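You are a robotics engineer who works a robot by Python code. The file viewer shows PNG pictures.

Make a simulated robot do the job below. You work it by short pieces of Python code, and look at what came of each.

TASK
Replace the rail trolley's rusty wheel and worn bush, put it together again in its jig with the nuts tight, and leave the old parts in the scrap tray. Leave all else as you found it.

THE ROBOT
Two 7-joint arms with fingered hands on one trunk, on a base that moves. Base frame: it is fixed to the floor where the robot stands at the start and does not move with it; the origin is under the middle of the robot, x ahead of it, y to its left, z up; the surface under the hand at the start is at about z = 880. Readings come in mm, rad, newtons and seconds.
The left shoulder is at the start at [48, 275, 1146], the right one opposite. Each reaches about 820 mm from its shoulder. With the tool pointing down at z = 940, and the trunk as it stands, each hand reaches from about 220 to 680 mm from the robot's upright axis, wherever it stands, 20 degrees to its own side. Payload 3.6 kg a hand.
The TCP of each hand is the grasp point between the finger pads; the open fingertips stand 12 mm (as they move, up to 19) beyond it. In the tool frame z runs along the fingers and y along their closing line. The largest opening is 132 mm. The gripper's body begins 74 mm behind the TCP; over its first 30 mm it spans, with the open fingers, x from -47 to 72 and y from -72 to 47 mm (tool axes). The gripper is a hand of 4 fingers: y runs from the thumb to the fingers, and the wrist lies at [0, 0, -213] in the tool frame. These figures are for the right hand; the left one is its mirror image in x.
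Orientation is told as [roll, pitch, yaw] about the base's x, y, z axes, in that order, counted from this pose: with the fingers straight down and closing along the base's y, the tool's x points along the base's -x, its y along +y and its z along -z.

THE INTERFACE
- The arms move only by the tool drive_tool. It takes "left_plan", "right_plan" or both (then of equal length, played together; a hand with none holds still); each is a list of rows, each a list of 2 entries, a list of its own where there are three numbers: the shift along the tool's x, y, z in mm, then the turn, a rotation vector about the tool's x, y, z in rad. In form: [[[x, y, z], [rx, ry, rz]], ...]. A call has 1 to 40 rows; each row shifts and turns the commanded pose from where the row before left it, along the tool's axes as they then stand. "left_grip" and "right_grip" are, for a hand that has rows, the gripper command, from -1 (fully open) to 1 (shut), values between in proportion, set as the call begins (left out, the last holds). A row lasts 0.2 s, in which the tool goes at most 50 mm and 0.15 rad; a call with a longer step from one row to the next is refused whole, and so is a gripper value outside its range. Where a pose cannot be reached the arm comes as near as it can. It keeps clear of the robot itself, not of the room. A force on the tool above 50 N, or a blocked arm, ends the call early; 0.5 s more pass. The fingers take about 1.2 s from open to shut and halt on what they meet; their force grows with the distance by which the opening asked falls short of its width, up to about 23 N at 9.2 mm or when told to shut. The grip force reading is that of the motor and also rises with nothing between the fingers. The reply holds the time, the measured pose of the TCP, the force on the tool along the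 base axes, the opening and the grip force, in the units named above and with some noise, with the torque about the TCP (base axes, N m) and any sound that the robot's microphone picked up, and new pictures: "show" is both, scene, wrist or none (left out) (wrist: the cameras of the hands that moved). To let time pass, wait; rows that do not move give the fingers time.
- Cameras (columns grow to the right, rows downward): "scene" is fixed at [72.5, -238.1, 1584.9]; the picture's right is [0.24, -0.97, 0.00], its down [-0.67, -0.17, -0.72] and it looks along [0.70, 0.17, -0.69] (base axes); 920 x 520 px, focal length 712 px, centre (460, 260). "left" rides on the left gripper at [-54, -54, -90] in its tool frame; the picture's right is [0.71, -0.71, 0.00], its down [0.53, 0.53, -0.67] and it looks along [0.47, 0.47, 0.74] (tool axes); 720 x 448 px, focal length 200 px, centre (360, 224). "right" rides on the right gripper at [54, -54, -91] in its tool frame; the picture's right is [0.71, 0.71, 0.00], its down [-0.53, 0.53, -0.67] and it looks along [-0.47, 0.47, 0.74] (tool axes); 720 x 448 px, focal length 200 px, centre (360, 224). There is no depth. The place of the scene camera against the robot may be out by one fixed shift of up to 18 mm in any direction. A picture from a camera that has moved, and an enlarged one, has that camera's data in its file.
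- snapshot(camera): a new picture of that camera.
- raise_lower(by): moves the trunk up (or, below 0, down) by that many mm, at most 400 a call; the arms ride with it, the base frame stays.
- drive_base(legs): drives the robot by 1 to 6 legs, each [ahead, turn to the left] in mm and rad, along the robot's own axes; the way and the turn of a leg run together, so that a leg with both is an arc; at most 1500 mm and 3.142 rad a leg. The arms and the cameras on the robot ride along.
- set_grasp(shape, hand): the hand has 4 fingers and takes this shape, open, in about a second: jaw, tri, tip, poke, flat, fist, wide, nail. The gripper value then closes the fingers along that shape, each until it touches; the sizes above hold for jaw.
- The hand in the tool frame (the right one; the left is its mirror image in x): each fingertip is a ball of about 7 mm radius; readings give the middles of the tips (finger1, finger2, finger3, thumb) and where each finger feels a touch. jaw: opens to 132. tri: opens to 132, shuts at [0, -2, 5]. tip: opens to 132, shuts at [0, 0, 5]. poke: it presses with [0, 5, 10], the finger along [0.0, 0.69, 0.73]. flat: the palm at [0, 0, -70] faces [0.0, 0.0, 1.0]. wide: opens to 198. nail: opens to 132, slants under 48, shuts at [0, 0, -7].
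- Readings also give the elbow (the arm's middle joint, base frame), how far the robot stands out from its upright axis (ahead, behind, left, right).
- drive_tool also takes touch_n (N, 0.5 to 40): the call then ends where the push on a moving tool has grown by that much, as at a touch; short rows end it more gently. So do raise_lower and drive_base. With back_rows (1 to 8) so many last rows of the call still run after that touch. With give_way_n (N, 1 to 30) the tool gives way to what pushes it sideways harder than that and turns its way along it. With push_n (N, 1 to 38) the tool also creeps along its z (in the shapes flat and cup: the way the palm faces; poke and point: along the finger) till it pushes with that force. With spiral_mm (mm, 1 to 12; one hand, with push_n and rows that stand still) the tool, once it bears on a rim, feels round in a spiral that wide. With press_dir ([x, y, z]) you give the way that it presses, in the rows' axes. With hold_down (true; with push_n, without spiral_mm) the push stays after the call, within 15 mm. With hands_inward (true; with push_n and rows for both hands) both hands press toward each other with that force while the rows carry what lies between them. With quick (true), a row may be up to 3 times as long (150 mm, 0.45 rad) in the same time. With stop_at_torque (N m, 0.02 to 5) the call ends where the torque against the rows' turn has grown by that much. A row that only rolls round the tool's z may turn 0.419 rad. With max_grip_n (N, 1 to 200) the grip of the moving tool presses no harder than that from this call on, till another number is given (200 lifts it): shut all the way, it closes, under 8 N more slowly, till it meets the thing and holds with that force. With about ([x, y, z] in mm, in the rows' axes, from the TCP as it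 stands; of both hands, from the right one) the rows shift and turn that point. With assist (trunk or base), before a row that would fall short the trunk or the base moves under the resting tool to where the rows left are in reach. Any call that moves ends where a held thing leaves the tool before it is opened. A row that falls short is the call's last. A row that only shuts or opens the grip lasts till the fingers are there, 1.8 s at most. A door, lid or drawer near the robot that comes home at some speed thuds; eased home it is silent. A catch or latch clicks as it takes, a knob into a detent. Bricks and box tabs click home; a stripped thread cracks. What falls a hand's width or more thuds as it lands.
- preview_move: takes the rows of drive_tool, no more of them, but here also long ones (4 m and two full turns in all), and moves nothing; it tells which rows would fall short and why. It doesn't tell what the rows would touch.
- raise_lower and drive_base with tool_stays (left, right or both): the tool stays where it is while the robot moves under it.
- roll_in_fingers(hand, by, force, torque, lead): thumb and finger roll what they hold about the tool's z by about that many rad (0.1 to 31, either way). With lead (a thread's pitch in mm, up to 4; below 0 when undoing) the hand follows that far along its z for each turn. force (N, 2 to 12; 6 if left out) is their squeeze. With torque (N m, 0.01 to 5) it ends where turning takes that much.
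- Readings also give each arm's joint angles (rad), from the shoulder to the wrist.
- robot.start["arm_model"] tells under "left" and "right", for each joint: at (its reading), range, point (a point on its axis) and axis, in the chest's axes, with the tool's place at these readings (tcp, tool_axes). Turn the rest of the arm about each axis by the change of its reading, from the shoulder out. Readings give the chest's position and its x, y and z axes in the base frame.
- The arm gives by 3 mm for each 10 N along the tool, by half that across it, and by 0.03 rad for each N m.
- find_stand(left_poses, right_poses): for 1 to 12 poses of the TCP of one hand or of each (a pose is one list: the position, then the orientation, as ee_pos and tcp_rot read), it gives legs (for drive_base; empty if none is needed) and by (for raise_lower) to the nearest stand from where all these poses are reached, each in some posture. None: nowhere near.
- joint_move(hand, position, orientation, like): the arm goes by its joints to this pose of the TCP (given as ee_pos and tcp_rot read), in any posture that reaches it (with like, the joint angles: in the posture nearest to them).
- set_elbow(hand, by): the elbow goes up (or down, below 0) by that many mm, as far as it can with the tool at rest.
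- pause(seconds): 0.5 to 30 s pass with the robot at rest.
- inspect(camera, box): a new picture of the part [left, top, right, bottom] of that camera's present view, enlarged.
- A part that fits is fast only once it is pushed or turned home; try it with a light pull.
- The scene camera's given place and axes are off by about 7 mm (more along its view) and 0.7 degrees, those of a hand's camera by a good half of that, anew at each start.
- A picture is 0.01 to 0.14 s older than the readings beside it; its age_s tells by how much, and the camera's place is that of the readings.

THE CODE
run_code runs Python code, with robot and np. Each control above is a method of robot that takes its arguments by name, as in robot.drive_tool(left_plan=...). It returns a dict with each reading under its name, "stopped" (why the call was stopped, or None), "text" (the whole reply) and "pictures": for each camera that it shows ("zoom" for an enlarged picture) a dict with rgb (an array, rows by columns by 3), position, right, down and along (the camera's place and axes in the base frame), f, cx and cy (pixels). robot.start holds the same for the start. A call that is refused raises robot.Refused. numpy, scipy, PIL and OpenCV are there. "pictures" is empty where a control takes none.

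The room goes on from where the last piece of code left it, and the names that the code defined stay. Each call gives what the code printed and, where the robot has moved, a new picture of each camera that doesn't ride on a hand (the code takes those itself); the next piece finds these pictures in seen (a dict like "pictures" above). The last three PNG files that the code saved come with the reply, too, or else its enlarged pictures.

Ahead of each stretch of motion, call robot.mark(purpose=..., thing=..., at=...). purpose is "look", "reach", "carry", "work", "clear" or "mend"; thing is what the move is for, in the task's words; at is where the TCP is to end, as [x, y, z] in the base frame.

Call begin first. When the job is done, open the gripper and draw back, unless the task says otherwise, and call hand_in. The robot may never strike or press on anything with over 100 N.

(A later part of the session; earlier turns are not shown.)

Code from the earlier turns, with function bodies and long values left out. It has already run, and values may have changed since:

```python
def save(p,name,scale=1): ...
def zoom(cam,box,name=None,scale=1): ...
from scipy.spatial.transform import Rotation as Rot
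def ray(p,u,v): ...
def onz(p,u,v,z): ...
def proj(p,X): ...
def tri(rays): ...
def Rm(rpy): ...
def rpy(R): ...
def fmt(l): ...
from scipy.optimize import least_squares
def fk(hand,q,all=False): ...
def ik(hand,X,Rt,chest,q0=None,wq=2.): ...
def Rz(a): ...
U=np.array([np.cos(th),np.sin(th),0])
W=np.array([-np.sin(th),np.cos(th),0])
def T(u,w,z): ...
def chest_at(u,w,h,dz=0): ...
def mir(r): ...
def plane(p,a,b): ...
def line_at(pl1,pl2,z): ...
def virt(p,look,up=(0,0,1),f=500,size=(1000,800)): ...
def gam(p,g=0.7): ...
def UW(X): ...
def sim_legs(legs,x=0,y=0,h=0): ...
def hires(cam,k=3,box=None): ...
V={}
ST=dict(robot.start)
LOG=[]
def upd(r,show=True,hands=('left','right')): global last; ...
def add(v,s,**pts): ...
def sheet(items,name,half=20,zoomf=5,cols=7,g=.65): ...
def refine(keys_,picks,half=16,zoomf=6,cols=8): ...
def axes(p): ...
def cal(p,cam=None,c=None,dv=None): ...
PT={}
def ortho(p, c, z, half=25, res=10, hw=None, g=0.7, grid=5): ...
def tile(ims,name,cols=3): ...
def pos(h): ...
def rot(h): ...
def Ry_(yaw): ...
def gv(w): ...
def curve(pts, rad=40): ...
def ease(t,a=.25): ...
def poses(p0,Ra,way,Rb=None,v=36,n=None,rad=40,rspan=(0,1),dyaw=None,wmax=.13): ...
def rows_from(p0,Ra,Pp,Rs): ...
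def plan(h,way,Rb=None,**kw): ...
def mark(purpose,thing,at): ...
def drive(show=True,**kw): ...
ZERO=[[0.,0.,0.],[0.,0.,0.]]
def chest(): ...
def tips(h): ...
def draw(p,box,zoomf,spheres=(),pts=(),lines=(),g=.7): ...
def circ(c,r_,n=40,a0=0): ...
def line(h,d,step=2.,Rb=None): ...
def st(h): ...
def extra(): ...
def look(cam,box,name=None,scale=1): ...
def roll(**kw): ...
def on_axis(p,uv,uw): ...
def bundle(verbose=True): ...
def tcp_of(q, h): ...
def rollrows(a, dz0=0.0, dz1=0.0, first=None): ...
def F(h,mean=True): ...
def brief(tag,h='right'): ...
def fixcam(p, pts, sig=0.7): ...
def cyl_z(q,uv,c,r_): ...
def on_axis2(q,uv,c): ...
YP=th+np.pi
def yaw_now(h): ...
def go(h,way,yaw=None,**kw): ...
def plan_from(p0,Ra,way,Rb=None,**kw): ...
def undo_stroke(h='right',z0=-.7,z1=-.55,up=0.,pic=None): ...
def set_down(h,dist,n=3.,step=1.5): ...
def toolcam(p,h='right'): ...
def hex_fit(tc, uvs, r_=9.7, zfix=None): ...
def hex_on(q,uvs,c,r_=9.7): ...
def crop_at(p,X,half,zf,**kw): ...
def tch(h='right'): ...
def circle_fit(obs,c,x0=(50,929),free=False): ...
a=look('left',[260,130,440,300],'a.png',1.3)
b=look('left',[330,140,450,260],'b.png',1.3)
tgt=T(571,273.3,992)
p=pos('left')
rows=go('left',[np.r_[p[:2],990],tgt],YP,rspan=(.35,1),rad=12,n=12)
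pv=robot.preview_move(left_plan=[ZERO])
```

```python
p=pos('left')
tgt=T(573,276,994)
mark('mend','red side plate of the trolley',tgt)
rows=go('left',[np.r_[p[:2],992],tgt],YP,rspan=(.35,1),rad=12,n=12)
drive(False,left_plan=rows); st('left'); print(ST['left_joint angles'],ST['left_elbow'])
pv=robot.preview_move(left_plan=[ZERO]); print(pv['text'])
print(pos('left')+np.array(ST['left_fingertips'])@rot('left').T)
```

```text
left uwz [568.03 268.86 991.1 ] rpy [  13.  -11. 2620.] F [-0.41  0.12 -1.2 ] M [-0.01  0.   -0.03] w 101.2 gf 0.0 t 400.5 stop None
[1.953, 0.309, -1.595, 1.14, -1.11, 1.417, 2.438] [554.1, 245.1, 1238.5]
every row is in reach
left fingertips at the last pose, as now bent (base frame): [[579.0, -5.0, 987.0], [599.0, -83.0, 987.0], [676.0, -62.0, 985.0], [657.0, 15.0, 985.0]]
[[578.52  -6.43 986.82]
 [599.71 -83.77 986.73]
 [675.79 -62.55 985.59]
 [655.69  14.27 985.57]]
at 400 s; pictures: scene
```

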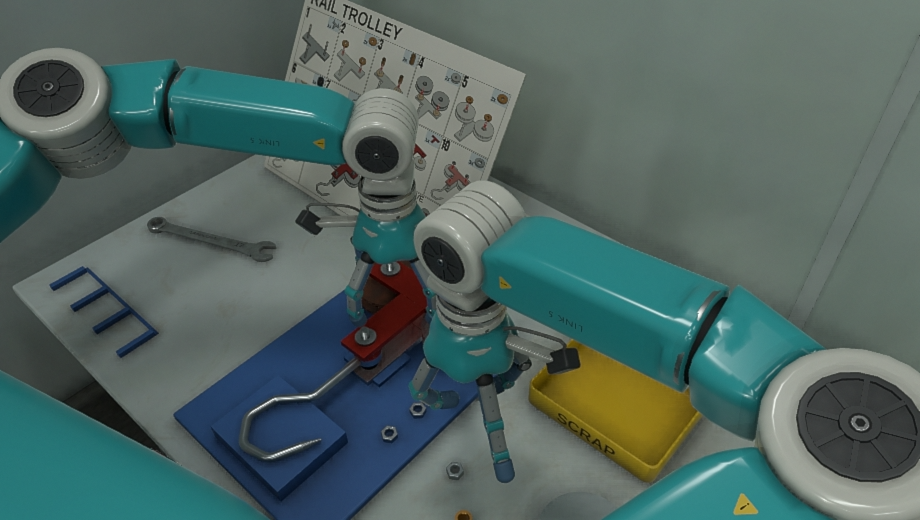

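```python
mark('reach','red side plate of the trolley',T(570,273.3,943.5))
upd(robot.set_grasp(shape='jaw',hand='right'),False); print(ST['right_fingertips'])
upd(robot.set_grasp(shape='wide',hand='left'),False); st('left'); print(ST['left_fingertips'])
V['Lw0']=hires('left',2)
save(gam(V['Lw0'],.7),'a.png')
q=cal(V['Lw0'])
pts=[PT[k] for k in('sH','sG','sR','pNL','pNR','pLn','pLf','pRn','pRf','iL','iR')]
draw(V['Lw0'],(400,100,1040,600),2,pts=pts).save('b.png')
for k in PT: print(k,UW(PT[k]))
```

```text
[[74.2, 0.0, 4.9], [0.6, 71.0, 5.8], [-74.9, -0.9, 4.8], [0.3, -71.1, 5.7]]
left uwz [567.9  268.68 991.2 ] rpy [  11.  -13. 2616.] F [ 0.69 -0.65 -0.4 ] M [-0.01 -0.    0.02] w 192.6 gf 0.1 t 402.3 stop None
[[-104.3, -0.6, -15.9], [-0.4, 103.7, -16.2], [102.8, 0.2, -17.5], [-0.2, -101.4, -16.0]]
bFL [424.91 332.5  912.98]
bFR [425.45 213.15 912.95]
bNL [330.68 331.43 912.89]
bNR [331.29 212.61 912.99]
iL [594.9  293.19 944.76]
iR [594.93 253.34 944.74]
jigFR [673.35 149.37 890.88]
jigNL [316.19 395.75 890.9 ]
jigNR [317.37 148.56 890.87]
pLf [634.58 355.36 944.7 ]
pLn [594.92 355.   944.68]
pNL [493.61 292.75 944.72]
pNR [493.78 253.32 944.67]
pRf [634.93 191.9  944.71]
pRn [595.74 191.73 944.75]
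rackA [374.17 527.24 883.68]
rackC [373.1  713.08 884.84]
tab [284.96 760.58 881.87]
tip [400.43 223.45 918.68]
sH [515.62 273.39 961.35]
sG [615.43 213.61 961.39]
sR [615.26 333.27 961.46]
at 402 s; pictures: scene, a.png, b.png
```

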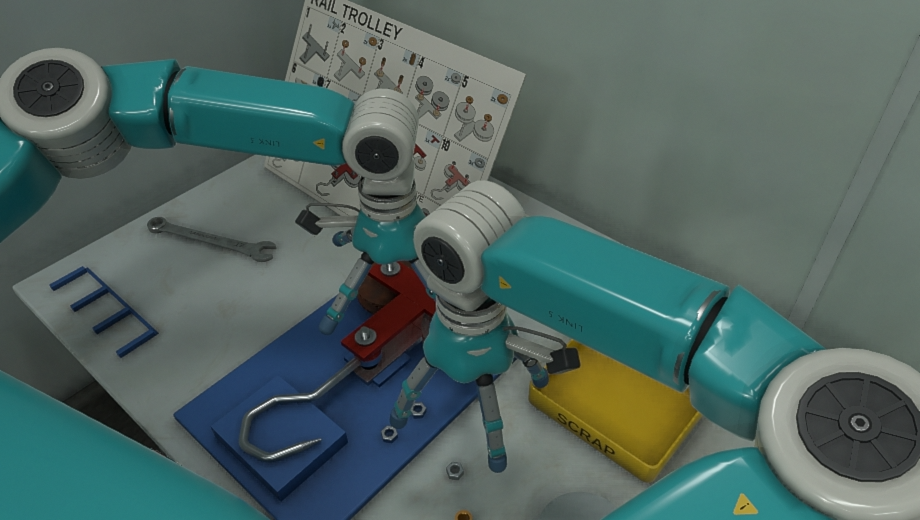

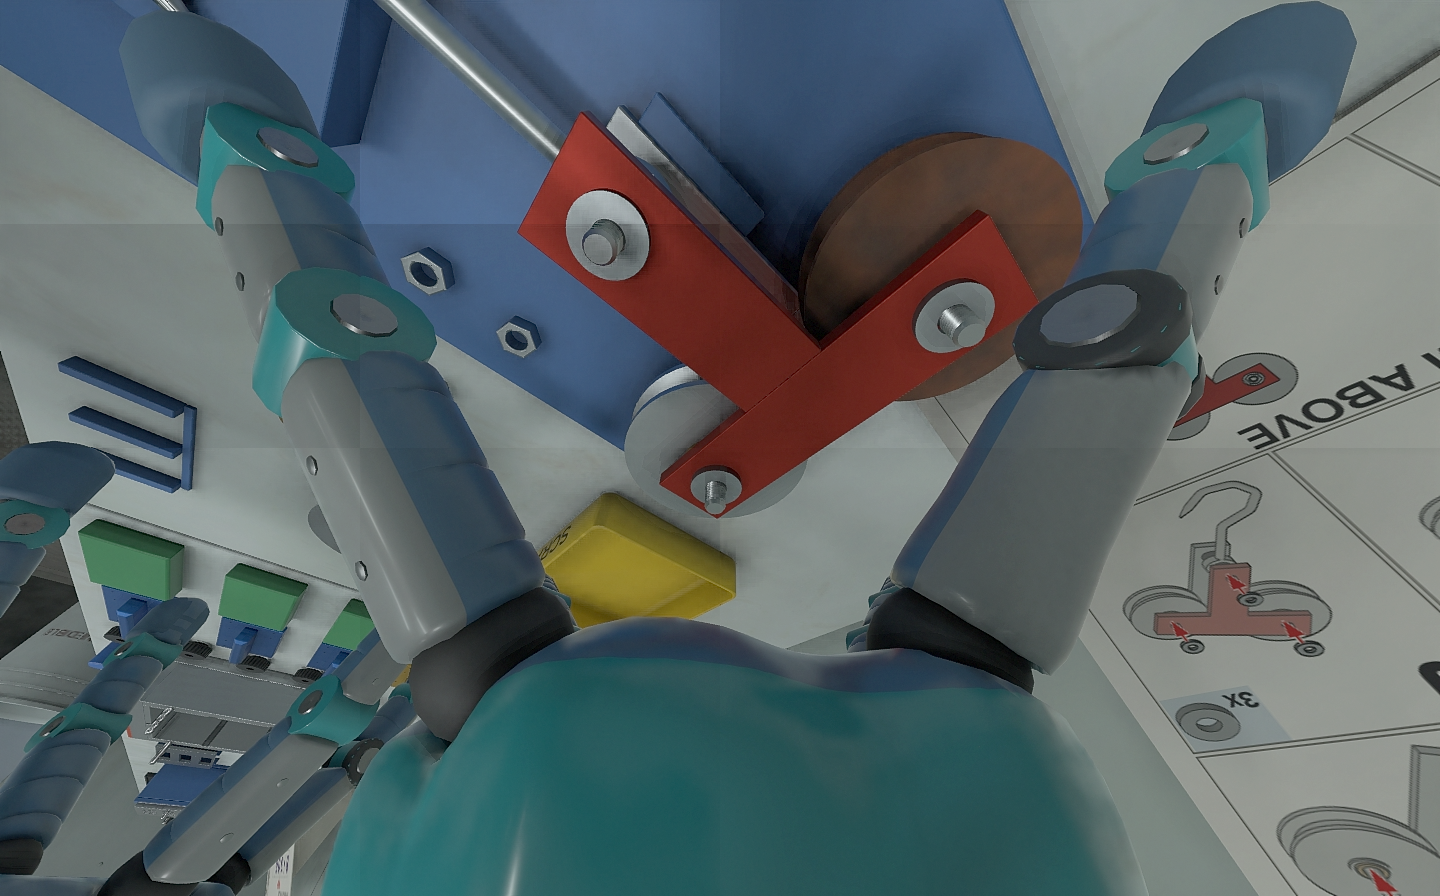

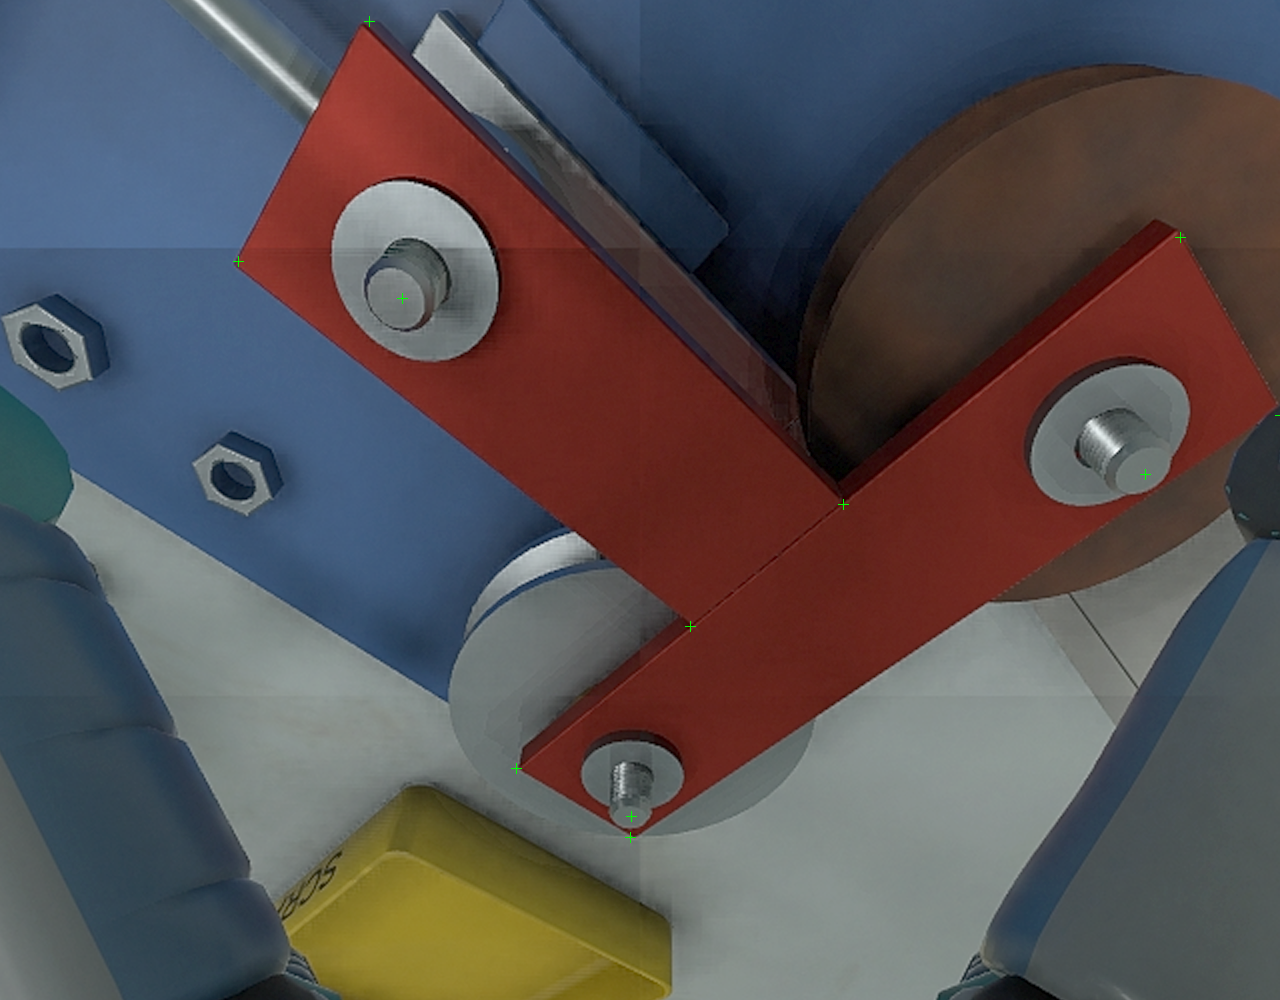

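```python
def gw(w): return float(np.clip(1-2*w/198,-1,1))
tgt=T(570,273.3,943.7)
rows=go('left',[T(570,273.3,975),tgt],YP,n=7,rspan=(0,.6),rad=10)+[ZERO]
drive(False,left_plan=rows,left_grip=gw(170),right_plan=[ZERO]*len(rows),right_grip=gv(50)); st('left'); print(ST['left_fingertips'],tch('left'))
V['Lw1']=hires('left',2)
save(gam(V['Lw1'],.7),'a.png')
V['Rw1']=look('right',[220,180,400,320]); save(gam(V['Rw1'],.6),'b.png',1.3)
```

```text
left uwz [569.85 273.26 943.3 ] rpy [   1.   -3. 2643.] F [ 1.   -0.37  0.  ] M [-0.01 -0.02 -0.03] w 169.0 gf 0.1 t 404.3 stop None
[[-90.8, 0.6, -7.7], [-0.3, 91.7, -7.3], [91.8, 0.1, -7.4], [0.0, -92.0, -7.1]] []
at 404 s; pictures: scene, a.png, b.png
```

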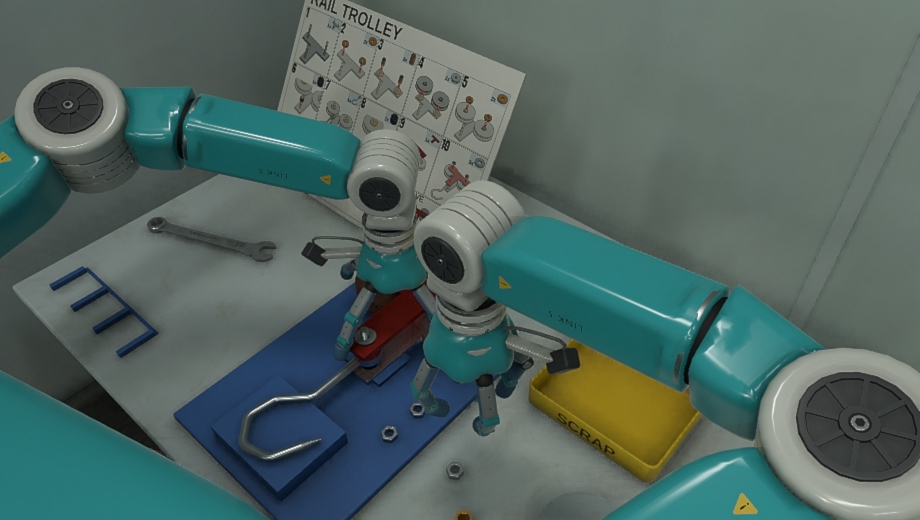

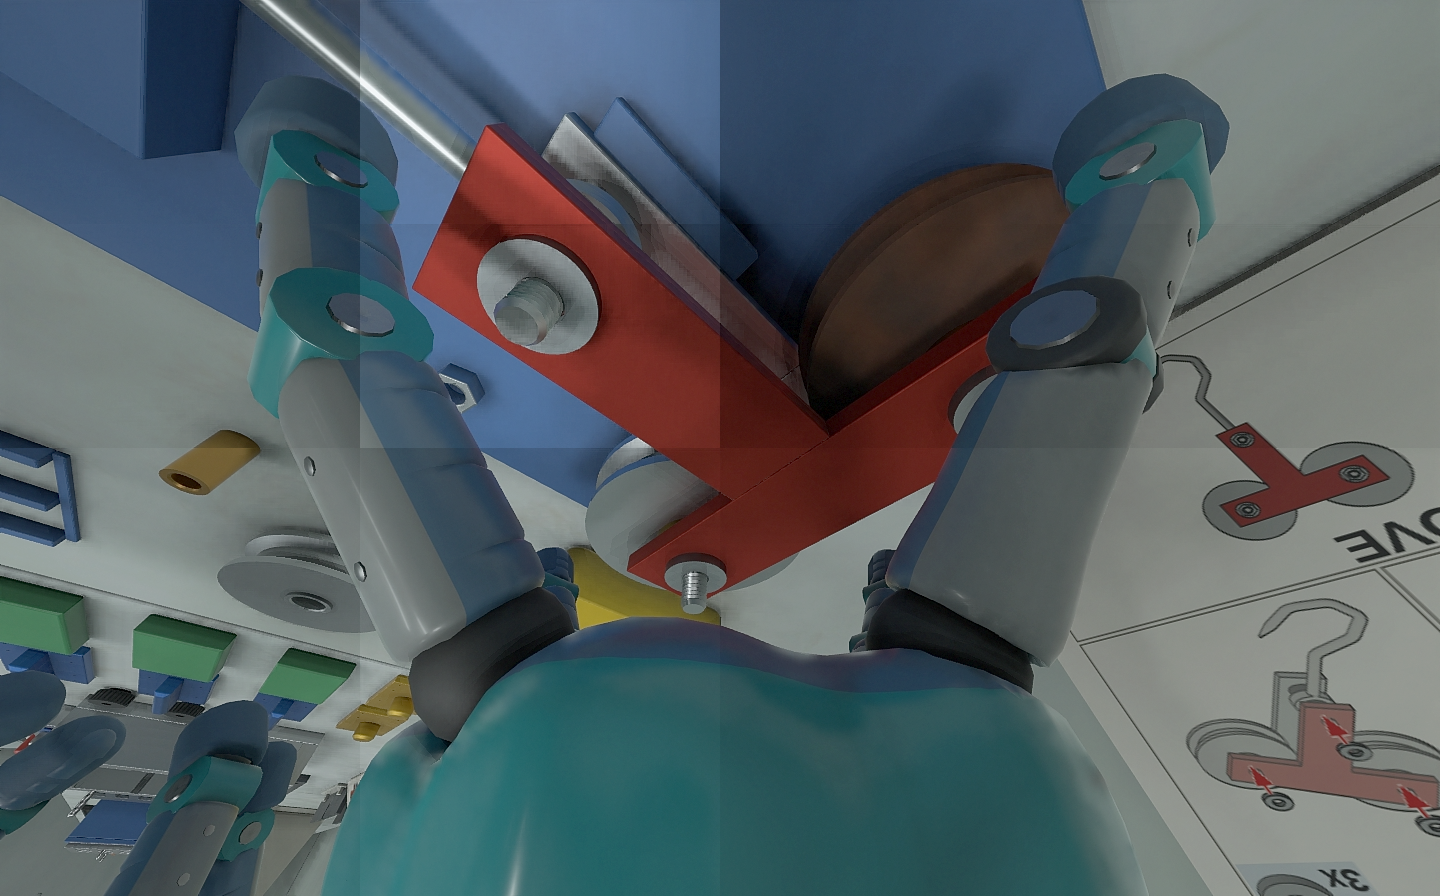

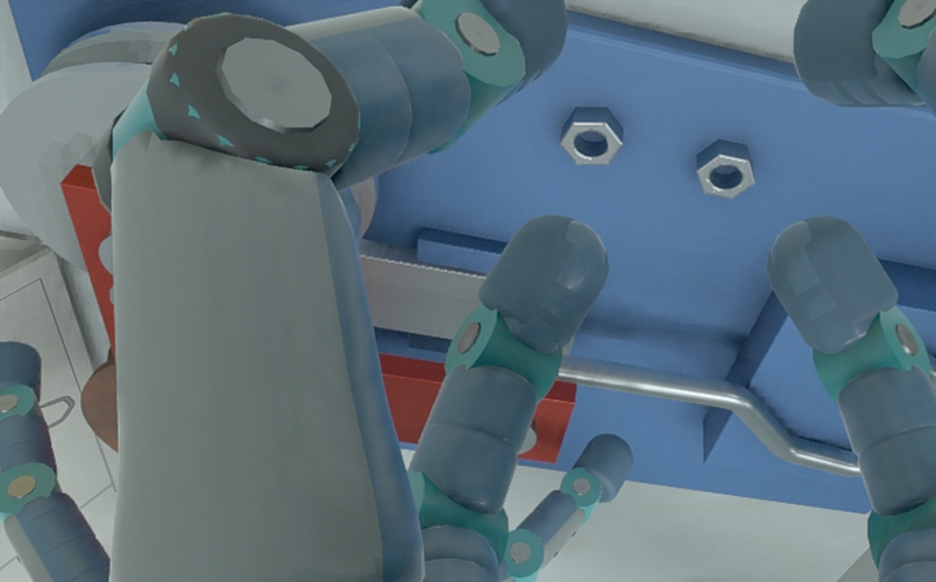

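```python
mark('reach','red side plate of the trolley',T(570,273.3,943.5))
drive(False,left_plan=[ZERO]*4,left_grip=1.,max_grip_n=14); st('left'); print(ST['left_fingertips'],last.get('left_touch'),F('left'))
V['Lw2']=hires('left',2)
save(gam(V['Lw2'],.7),'a.png')
V['Rw2']=look('right',[220,180,400,320]); save(gam(V['Rw2'],.6),'b.png',1.3)
```

```text
left uwz [570.35 270.46 942.9 ] rpy [  -1.   -9. 2629.] F [-0.32 -6.54  2.2 ] M [-0.15  0.19  0.  ] w 82.5 gf 14.2 t 410.4 stop None
[[-78.1, -0.3, 2.1], [-0.5, 18.4, 2.7], [65.9, -0.3, 4.6], [-0.3, -41.6, 5.9]] [[-76.6, -0.5, -3.0], [-0.5, 16.6, 2.8], [65.7, 0.8, 2.5], None] [ 0.48 -0.4  -0.3 ]
at 411 s; pictures: scene, a.png, b.png
```

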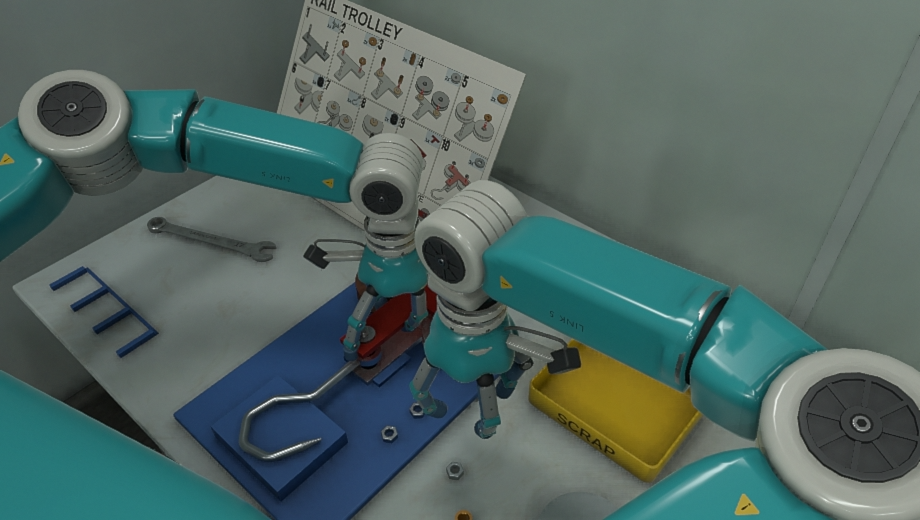

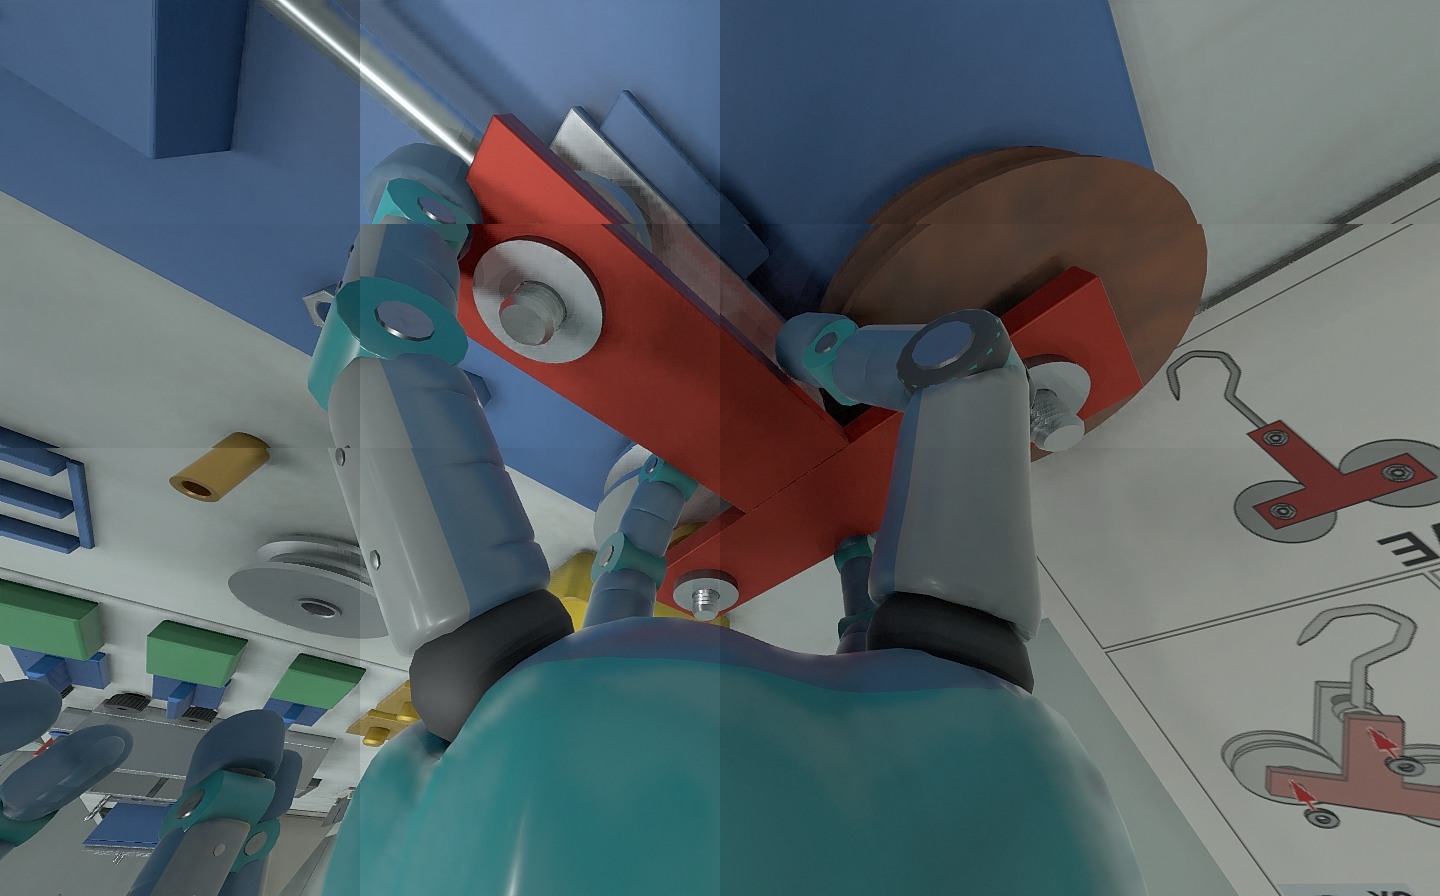

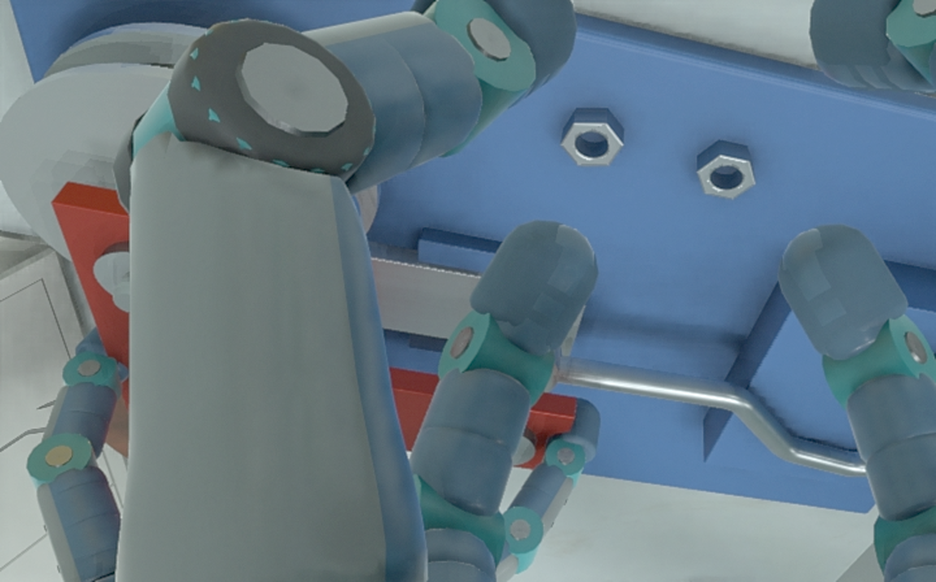

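```python
print(last['text'])
for i in range(2):
    upd(robot.pause(seconds=.5),False); st('left'); print(ST['left_fingertips'],last.get('left_touch'),F('left'))
V['Lw3']=look('left',[180,50,600,330]); save(gam(V['Lw3'],.7),'a.png',1.6)
```

```text
time_s: 410.4
left_ee_pos: [630.3, -34.2, 942.9]
left_tcp_rot: [-0.001, -0.009, 2.629]
left_force: [-3.4, -5.6, 2.2]
left_mean force: [0.23, -0.58, -0.3]
left_moment: [-0.04, 0.24, 0.0]
left_grip_width: 82.5
left_finger_force: 14.2
left_shape: wide
left_fingertips: [[-78.1, -0.3, 2.1], [-0.5, 18.4, 2.7], [65.9, -0.3, 4.6], [-0.3, -41.6, 5.9]]
left_touch: [[-76.6, -0.5, -3.0], [-0.5, 16.6, 2.8], [65.7, 0.8, 2.5], -]
left_joint angles: [1.89, 0.279, -1.644, 1.155, -1.161, 1.34, 2.466]
left_elbow: [558.2, 242.9, 1212.5]
right_ee_pos: [486.4, -155.8, 1009.5]
right_tcp_rot: [0.002, -0.001, 0.556]
right_force: [0.8, -0.2, 0.7]
right_mean force: [0.03, -0.02, -0.09]
right_moment: [-0.04, 0.02, 0.03]
right_grip_width: 50.0
right_finger_force: 0.1
right_shape: jaw
right_fingertips: [[32.2, -0.1, 5.1], [0.3, 32.5, 4.6], [-31.8, 0.0, 5.0], [-0.7, -32.2, 5.3]]
right_joint angles: [1.765, 1.136, -1.384, 2.136, -1.251, 1.471, 2.129]
right_elbow: [333.9, -397.6, 1244.8]
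left joints allow a turn about the tool's z of: [5.411, -0.524]
trunk travel left (down, up): [-396.0, 280.0]
robot x, y, heading: [171.8, 116.4, -0.234]
stands out: [558.0, 251.0, 346.0, 532.0]
chest position: [180.0, 113.0, 1119.3]
chest axes: [[0.9715, -0.2334, -0.0408], [0.2337, 0.9723, 0.0008], [0.0395, -0.0103, 0.9992]]
left uwz [568.94 271.17 939.3 ] rpy [  -3.  -11. 2632.] F [-0.19 -7.84 -2.1 ] M [ 0.13  0.16 -0.29] w 63.2 gf 14.1 t 411.5 stop None
[[-75.7, 1.2, -0.3], [-0.5, 7.2, 6.0], [65.8, 0.7, 2.8], [0.1, -28.2, 2.6]] [[-76.3, -0.6, -6.4], [0.2, 16.0, -2.4], [65.4, -0.6, -1.8], [0.5, -23.8, -0.9]] [-0.26 -7.53 -2.  ]
left uwz [568.99 271.08 939.2 ] rpy [  -3.  -11. 2632.] F [ 0.08 -7.69 -1.1 ] M [ 0.1   0.17 -0.3 ] w 63.2 gf 14.1 t 412.1 stop None
[[-75.7, 1.2, -0.3], [-0.5, 7.2, 6.0], [65.8, 0.7, 2.8], [0.1, -28.2, 2.6]] [[-76.3, 0.1, -5.8], [0.6, 16.2, -2.4], [66.1, 0.1, -1.7], [-0.3, -23.8, -1.3]] [-0.14 -7.6  -1.51]
at 412 s; pictures: scene, a.png
```

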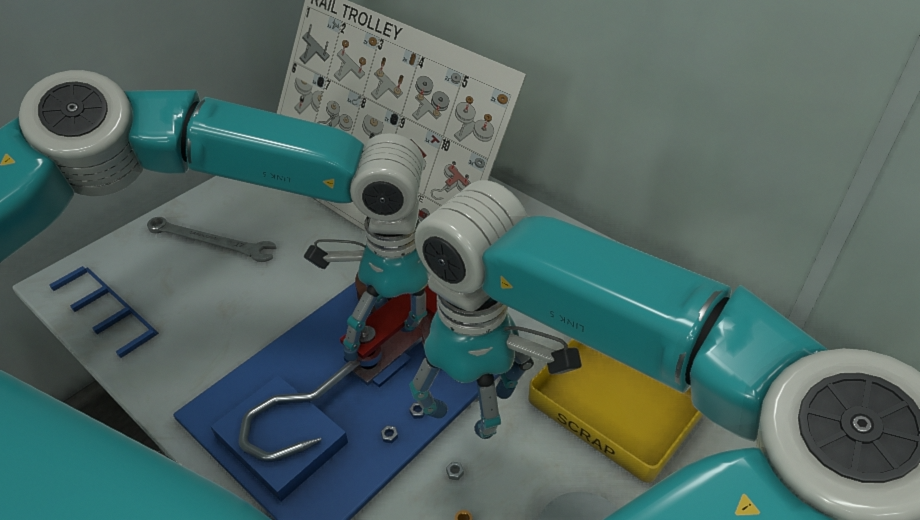

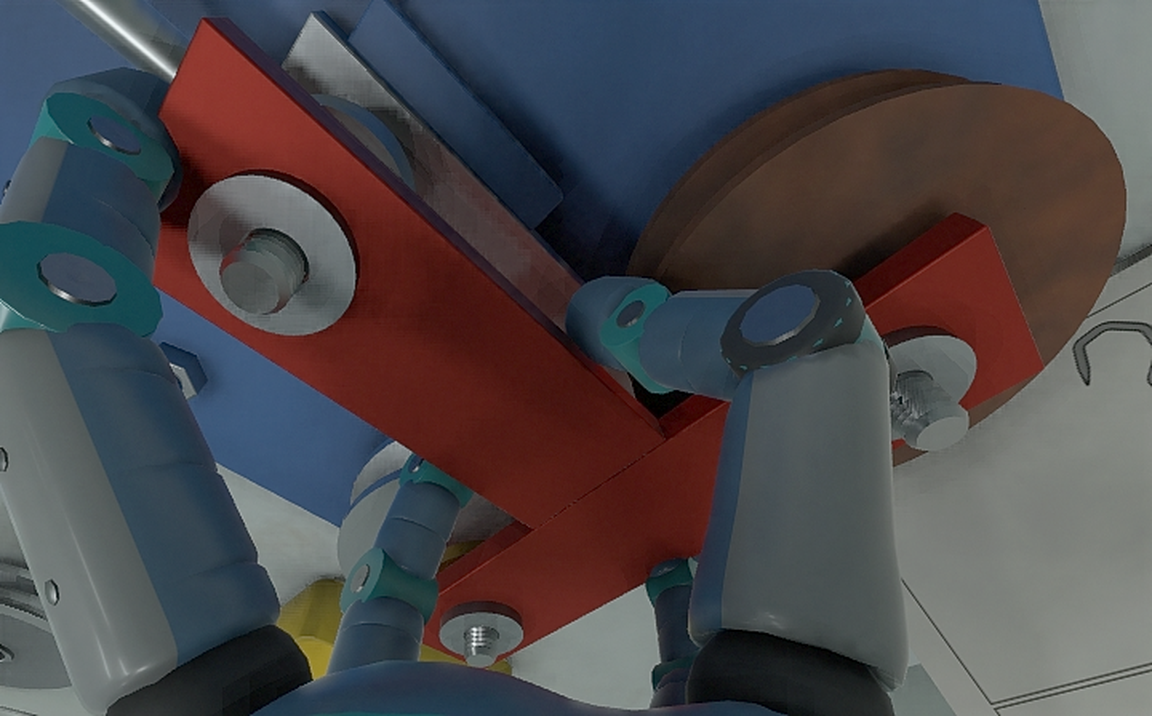

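```python
V['Lw3']=hires('left',4,(200,40,600,320))
pts=[PT[k] for k in('sH','sG','sR','pNL','pNR','pLn','pLf','pRn','pRf','iL','iR')]
print(V['Lw3']['spread'])
draw(V['Lw3'],(0,0,1600,1120),1,pts=pts).save('a.png')
V['Rw3']=look('right',[215,200,345,300]); draw(V['Rw3'],(0,0,V['Rw3']['rgb'].shape[1],V['Rw3']['rgb'].shape[0]),2,pts=pts,g=.6).save('b.png')
V['Sw3']=look('scene',[330,250,450,380]); draw(V['Sw3'],(0,0,V['Sw3']['rgb'].shape[1],V['Sw3']['rgb'].shape[0]),2,pts=pts,g=.6).save('c.png')
```

```text
[0. 0. 0.]
at 412 s; pictures: a.png, b.png, c.png
```

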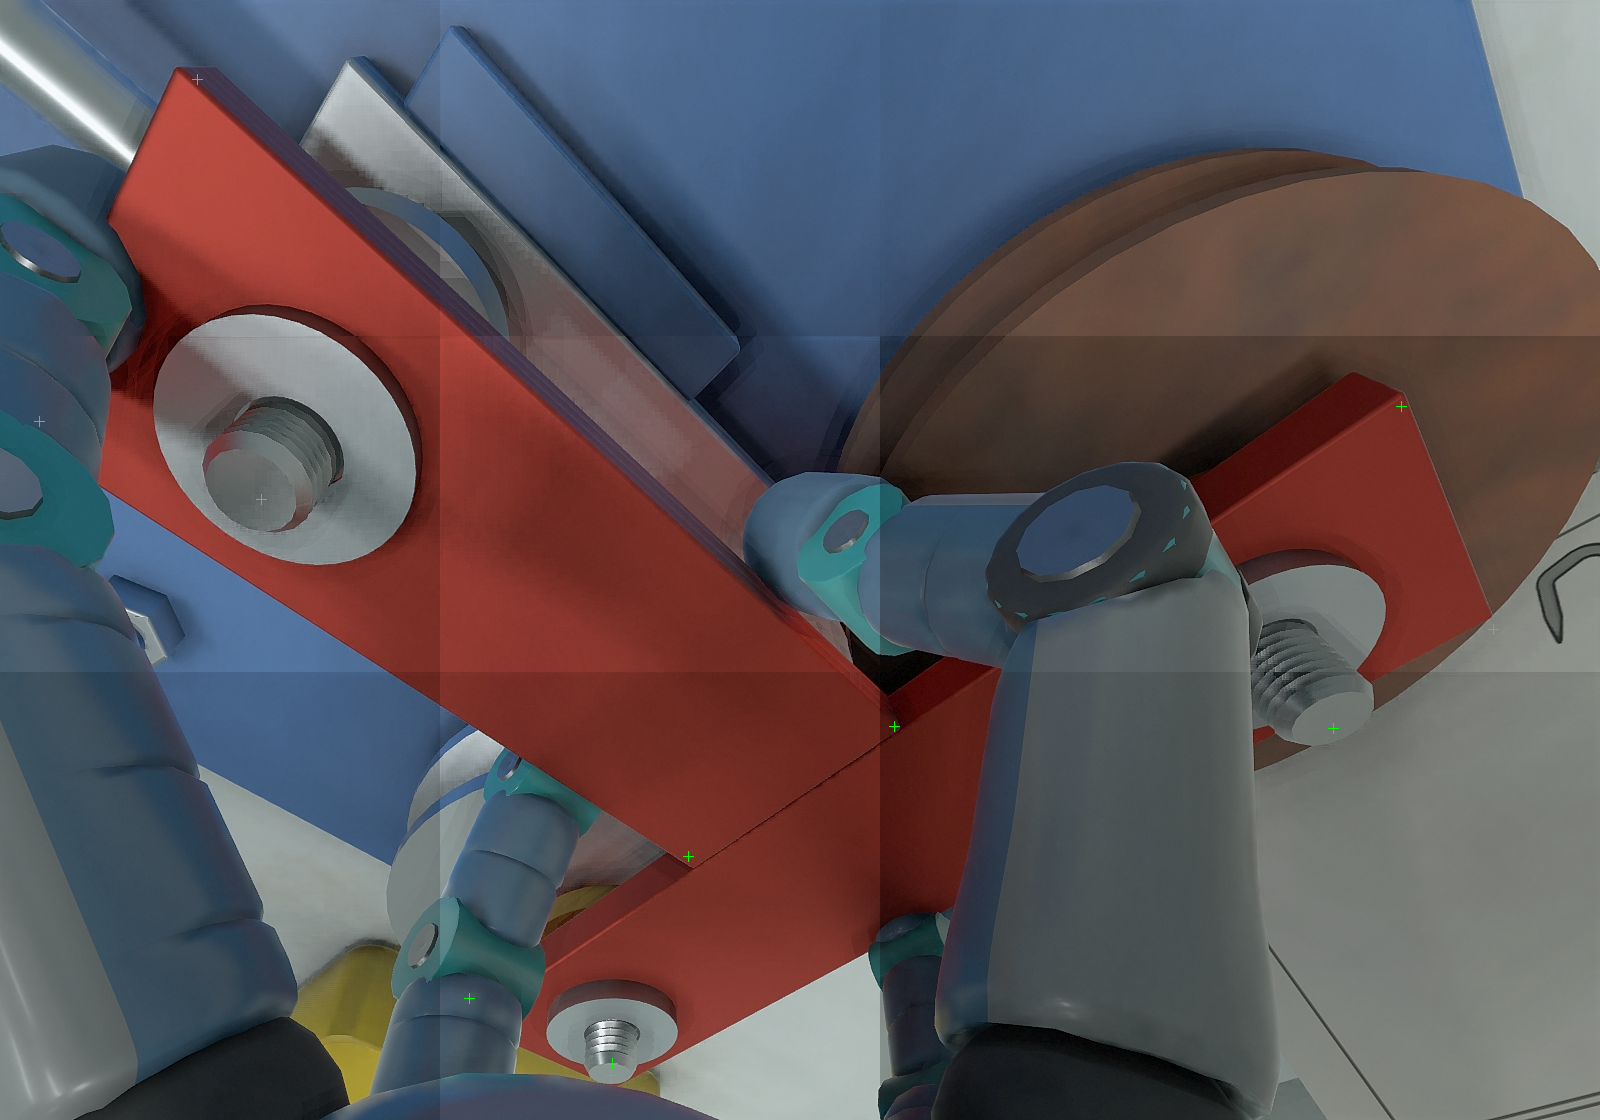

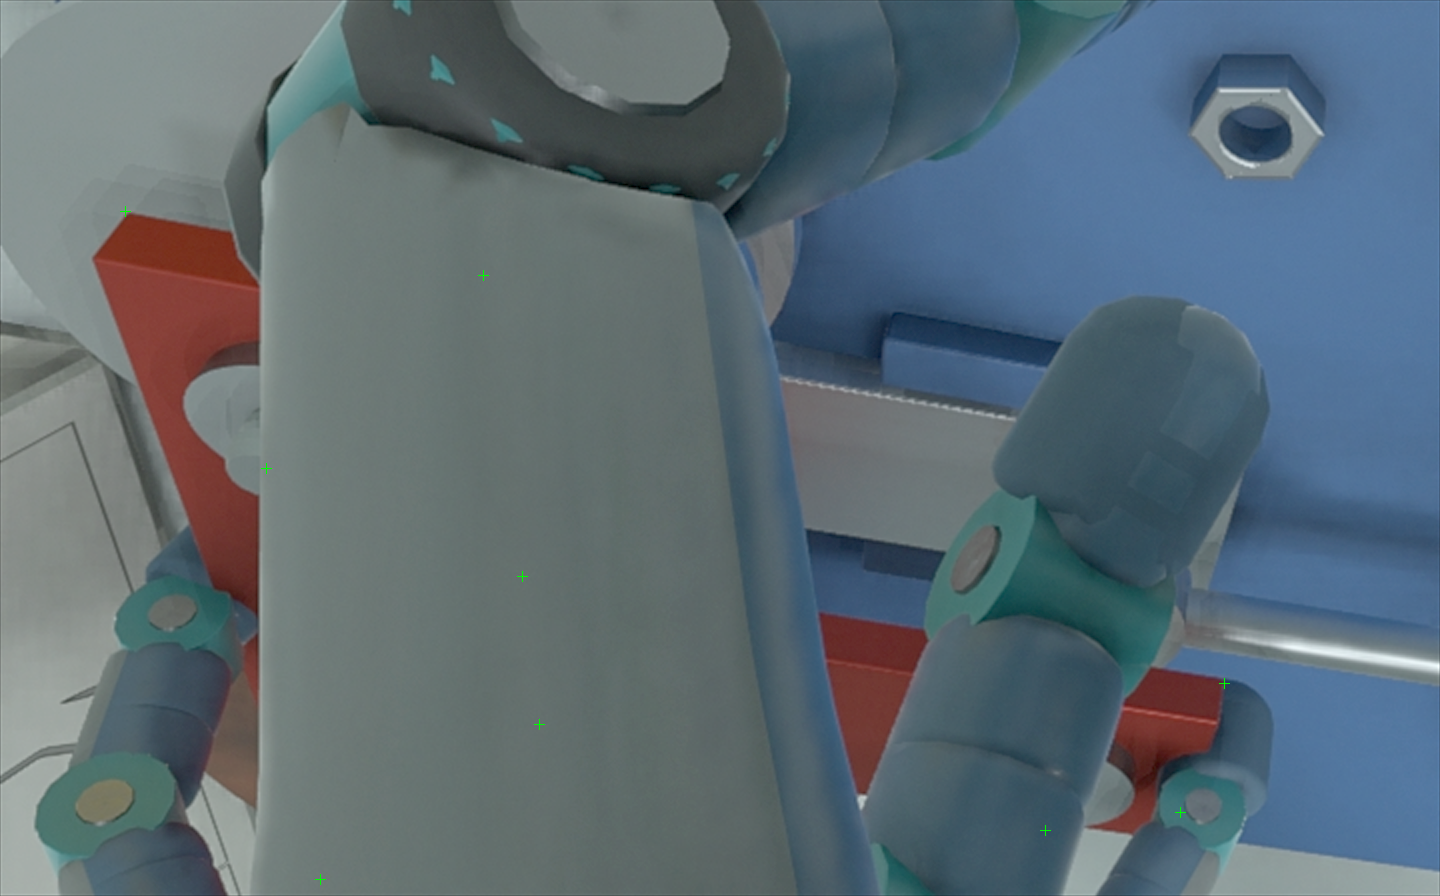

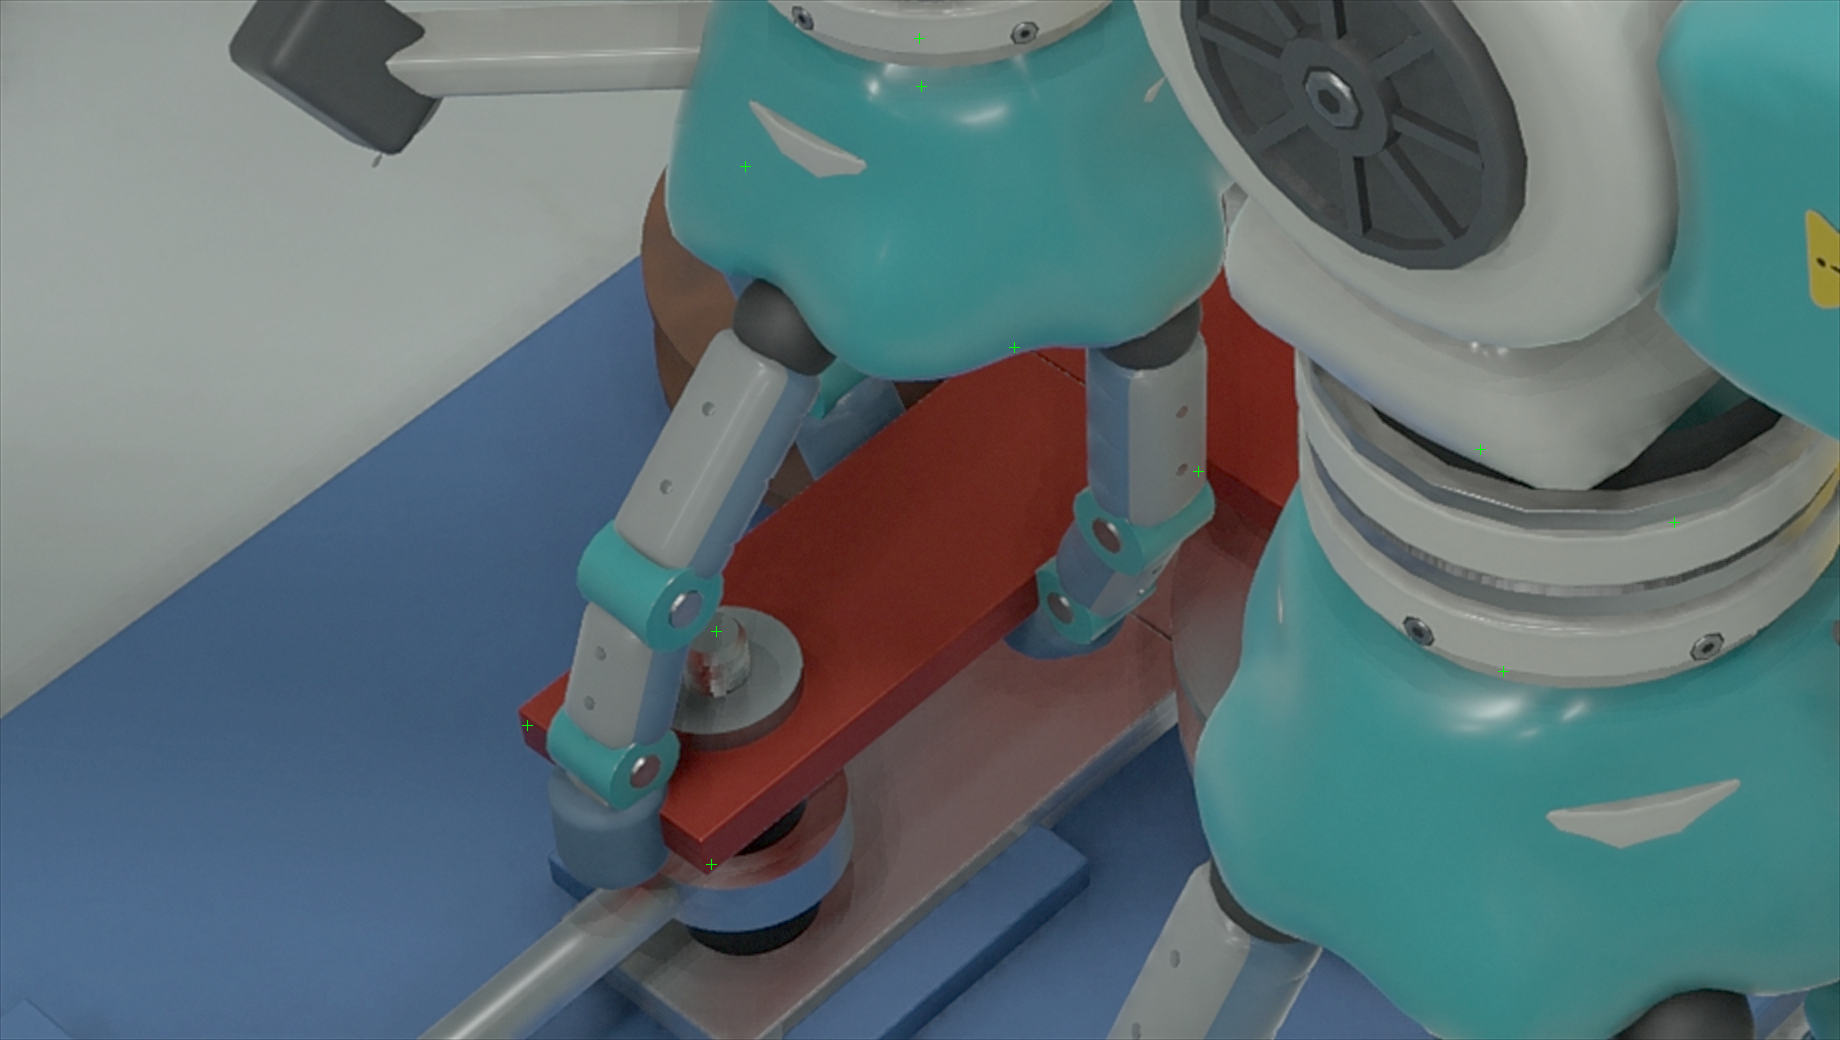

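```python
PL0={k:PT[k].copy() for k in('pNL','pNR','pLn','pLf','pRn','pRf','iL','iR')}
CP=T(588,273.3,944.7)
B=np.c_[U,W,[0,0,1.]]
def plate_fit(obs,x0=np.zeros(6),sig=None):
    def X(x,k): return CP+B@x[:3]+Rot.from_rotvec(B@x[3:]).as_matrix()@((PL0[k] if isinstance(k,str) else k)-CP)
    def f(x): return np.concatenate([(proj(q,X(x,k))-np.array(uv))*np.linalg.norm(X(x,k)-q['position'])/q['f'] for q,k,uv in obs]+([x/np.array(sig)*.2] if sig is not None else []))
    s=least_squares(f,x0,x_scale=[1,1,1,.01,.01,.01]); return s.x,np.round(s.fun,2),(lambda k:X(s.x,k))
ql=fixcam(V['Lw3'],[(PT['sH'],(256,489)),(PT['sG'],(610,1071)),(PT['sR'],(1332,719))],sig=1.5)
print('tcp by cam',UW(tcp_of(ql,'left')[0]))
qr=cal(V['Rw3']); qs=cal(V['Sw3'])
obs=[(ql,'pNL',(178,69)),(ql,'iL',(897,731)),(ql,'iR',(695,868)),(ql,'pLn',(1406,393)),(ql,'pLf',(1491,615)),(qr,'pRf',(47,129.5)),(qr,'pNR',(609.5,361)),(qs,'pNL',(259.5,356)),(qs,'pNR',(351,421))]
x,res,Xf=plate_fit(obs); print(x[:3],x[3:]*1000,res)
for k in PL0: print(k,UW(Xf(k)-PL0[k]))
pv=robot.preview_move(left_plan=[ZERO]); print(pv['text']); print({k:v for k,v in pv.items() if k not in('text','pictures')})
```

```text
tcp by cam [568.42 268.37 939.26]
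[0.04 0.6  3.62] [-47.42   9.78   0.45] [-0.22 -0.83  0.54 -0.26 -0.66  0.36 -0.47 -0.21  0.22  0.14 -0.23 -0.26  0.12 -0.76  0.47 -0.67  0.36 -0.55]
pNL [0.03 0.56 3.62]
pNR [0.06 0.6  5.49]
pLn [-0.02  0.51 -0.32]
pLf [-0.02  0.52 -0.72]
pRn [0.09 0.7  7.41]
pRf [0.09 0.71 7.02]
iL [0.03 0.59 2.61]
iR [0.05 0.63 4.5 ]
every row is in reach
left fingertips at the last pose, as now bent (base frame): [[565.0, 6.0, 943.0], [629.0, -37.0, 938.0], [689.0, -62.0, 941.0], [646.0, -6.0, 941.0]]
{'stopped': None, 'every row is in reach': '', 'left fingertips at the last pose, as now bent (base frame)': [[565.0, 6.0, 943.0], [629.0, -37.0, 938.0], [689.0, -62.0, 941.0], [646.0, -6.0, 941.0]]}
at 412 s; pictures: scene
```

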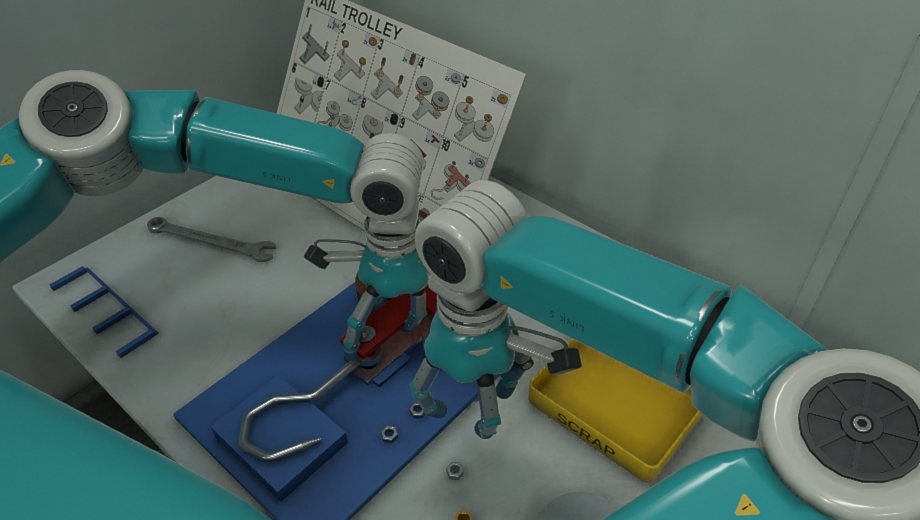

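```python
CMD={'left':[T(570,273.3,943.7),Ry_(YP)]}
def Rb_(a,b,c,yaw): return Rot.from_rotvec(B@np.array([a,b,c])).as_matrix()@Ry_(yaw)
def cline(h,p1,R1,n):
    p0,Ra=CMD[h]; rv=Rot.from_matrix(Ra.T@R1).as_rotvec()
    rows=rows_from(p0,Ra,[p0+(p1-p0)*(i+1)/n for i in range(n)],[Ra@Rot.from_rotvec(rv*(i+1)/n).as_matrix() for i in range(n)])
    CMD[h]=[p1.copy(),R1.copy()]; return rows
def tilt(h,yaw): return B.T@Rot.from_matrix(rot(h)@Ry_(yaw).T).as_rotvec()
tgt=T(569,269.5,943.3)
mark('work','red side plate of the trolley',tgt)
RL=Rb_(.05,-.02,-.013,YP)
drive(False,left_plan=cline('left',tgt,RL,4)+[ZERO]*2); st('left'); print(ST['left_fingertips'],last.get('left_touch'),F('left'),tilt('left',YP))
V['Lw4']=hires('left',4,(200,40,600,320))
draw(V['Lw4'],(0,0,1600,1120),1,pts=pts).save('a.png')
V['Rw4']=look('right',[215,200,345,300]); draw(V['Rw4'],(0,0,V['Rw4']['rgb'].shape[1],V['Rw4']['rgb'].shape[0]),2,pts=pts,g=.6).save('b.png')
V['Sw4']=look('scene',[330,250,450,380]); draw(V['Sw4'],(0,0,V['Sw4']['rgb'].shape[1],V['Sw4']['rgb'].shape[0]),2,pts=pts,g=.6).save('c.png')
```

```text
left uwz [570.32 270.1  940.  ] rpy [ -49.   12. 2624.] F [-1.79 -2.79 -2.6 ] M [ 0.07  0.15 -0.05] w 63.2 gf 13.5 t 413.8 stop None
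[[-75.7, 1.2, -0.3], [-0.3, 5.6, 5.5], [65.8, 0.7, 2.8], [0.5, -28.4, 3.4]] [[-75.9, 0.1, -4.8], [-0.4, 15.4, -3.3], [65.9, -0.2, -2.7], [0.2, -25.5, 1.4]] [-0.35 -1.84 -0.93] [ 0.05 -0.01 -0.02]
at 414 s; pictures: scene, a.png, b.png, c.png
```

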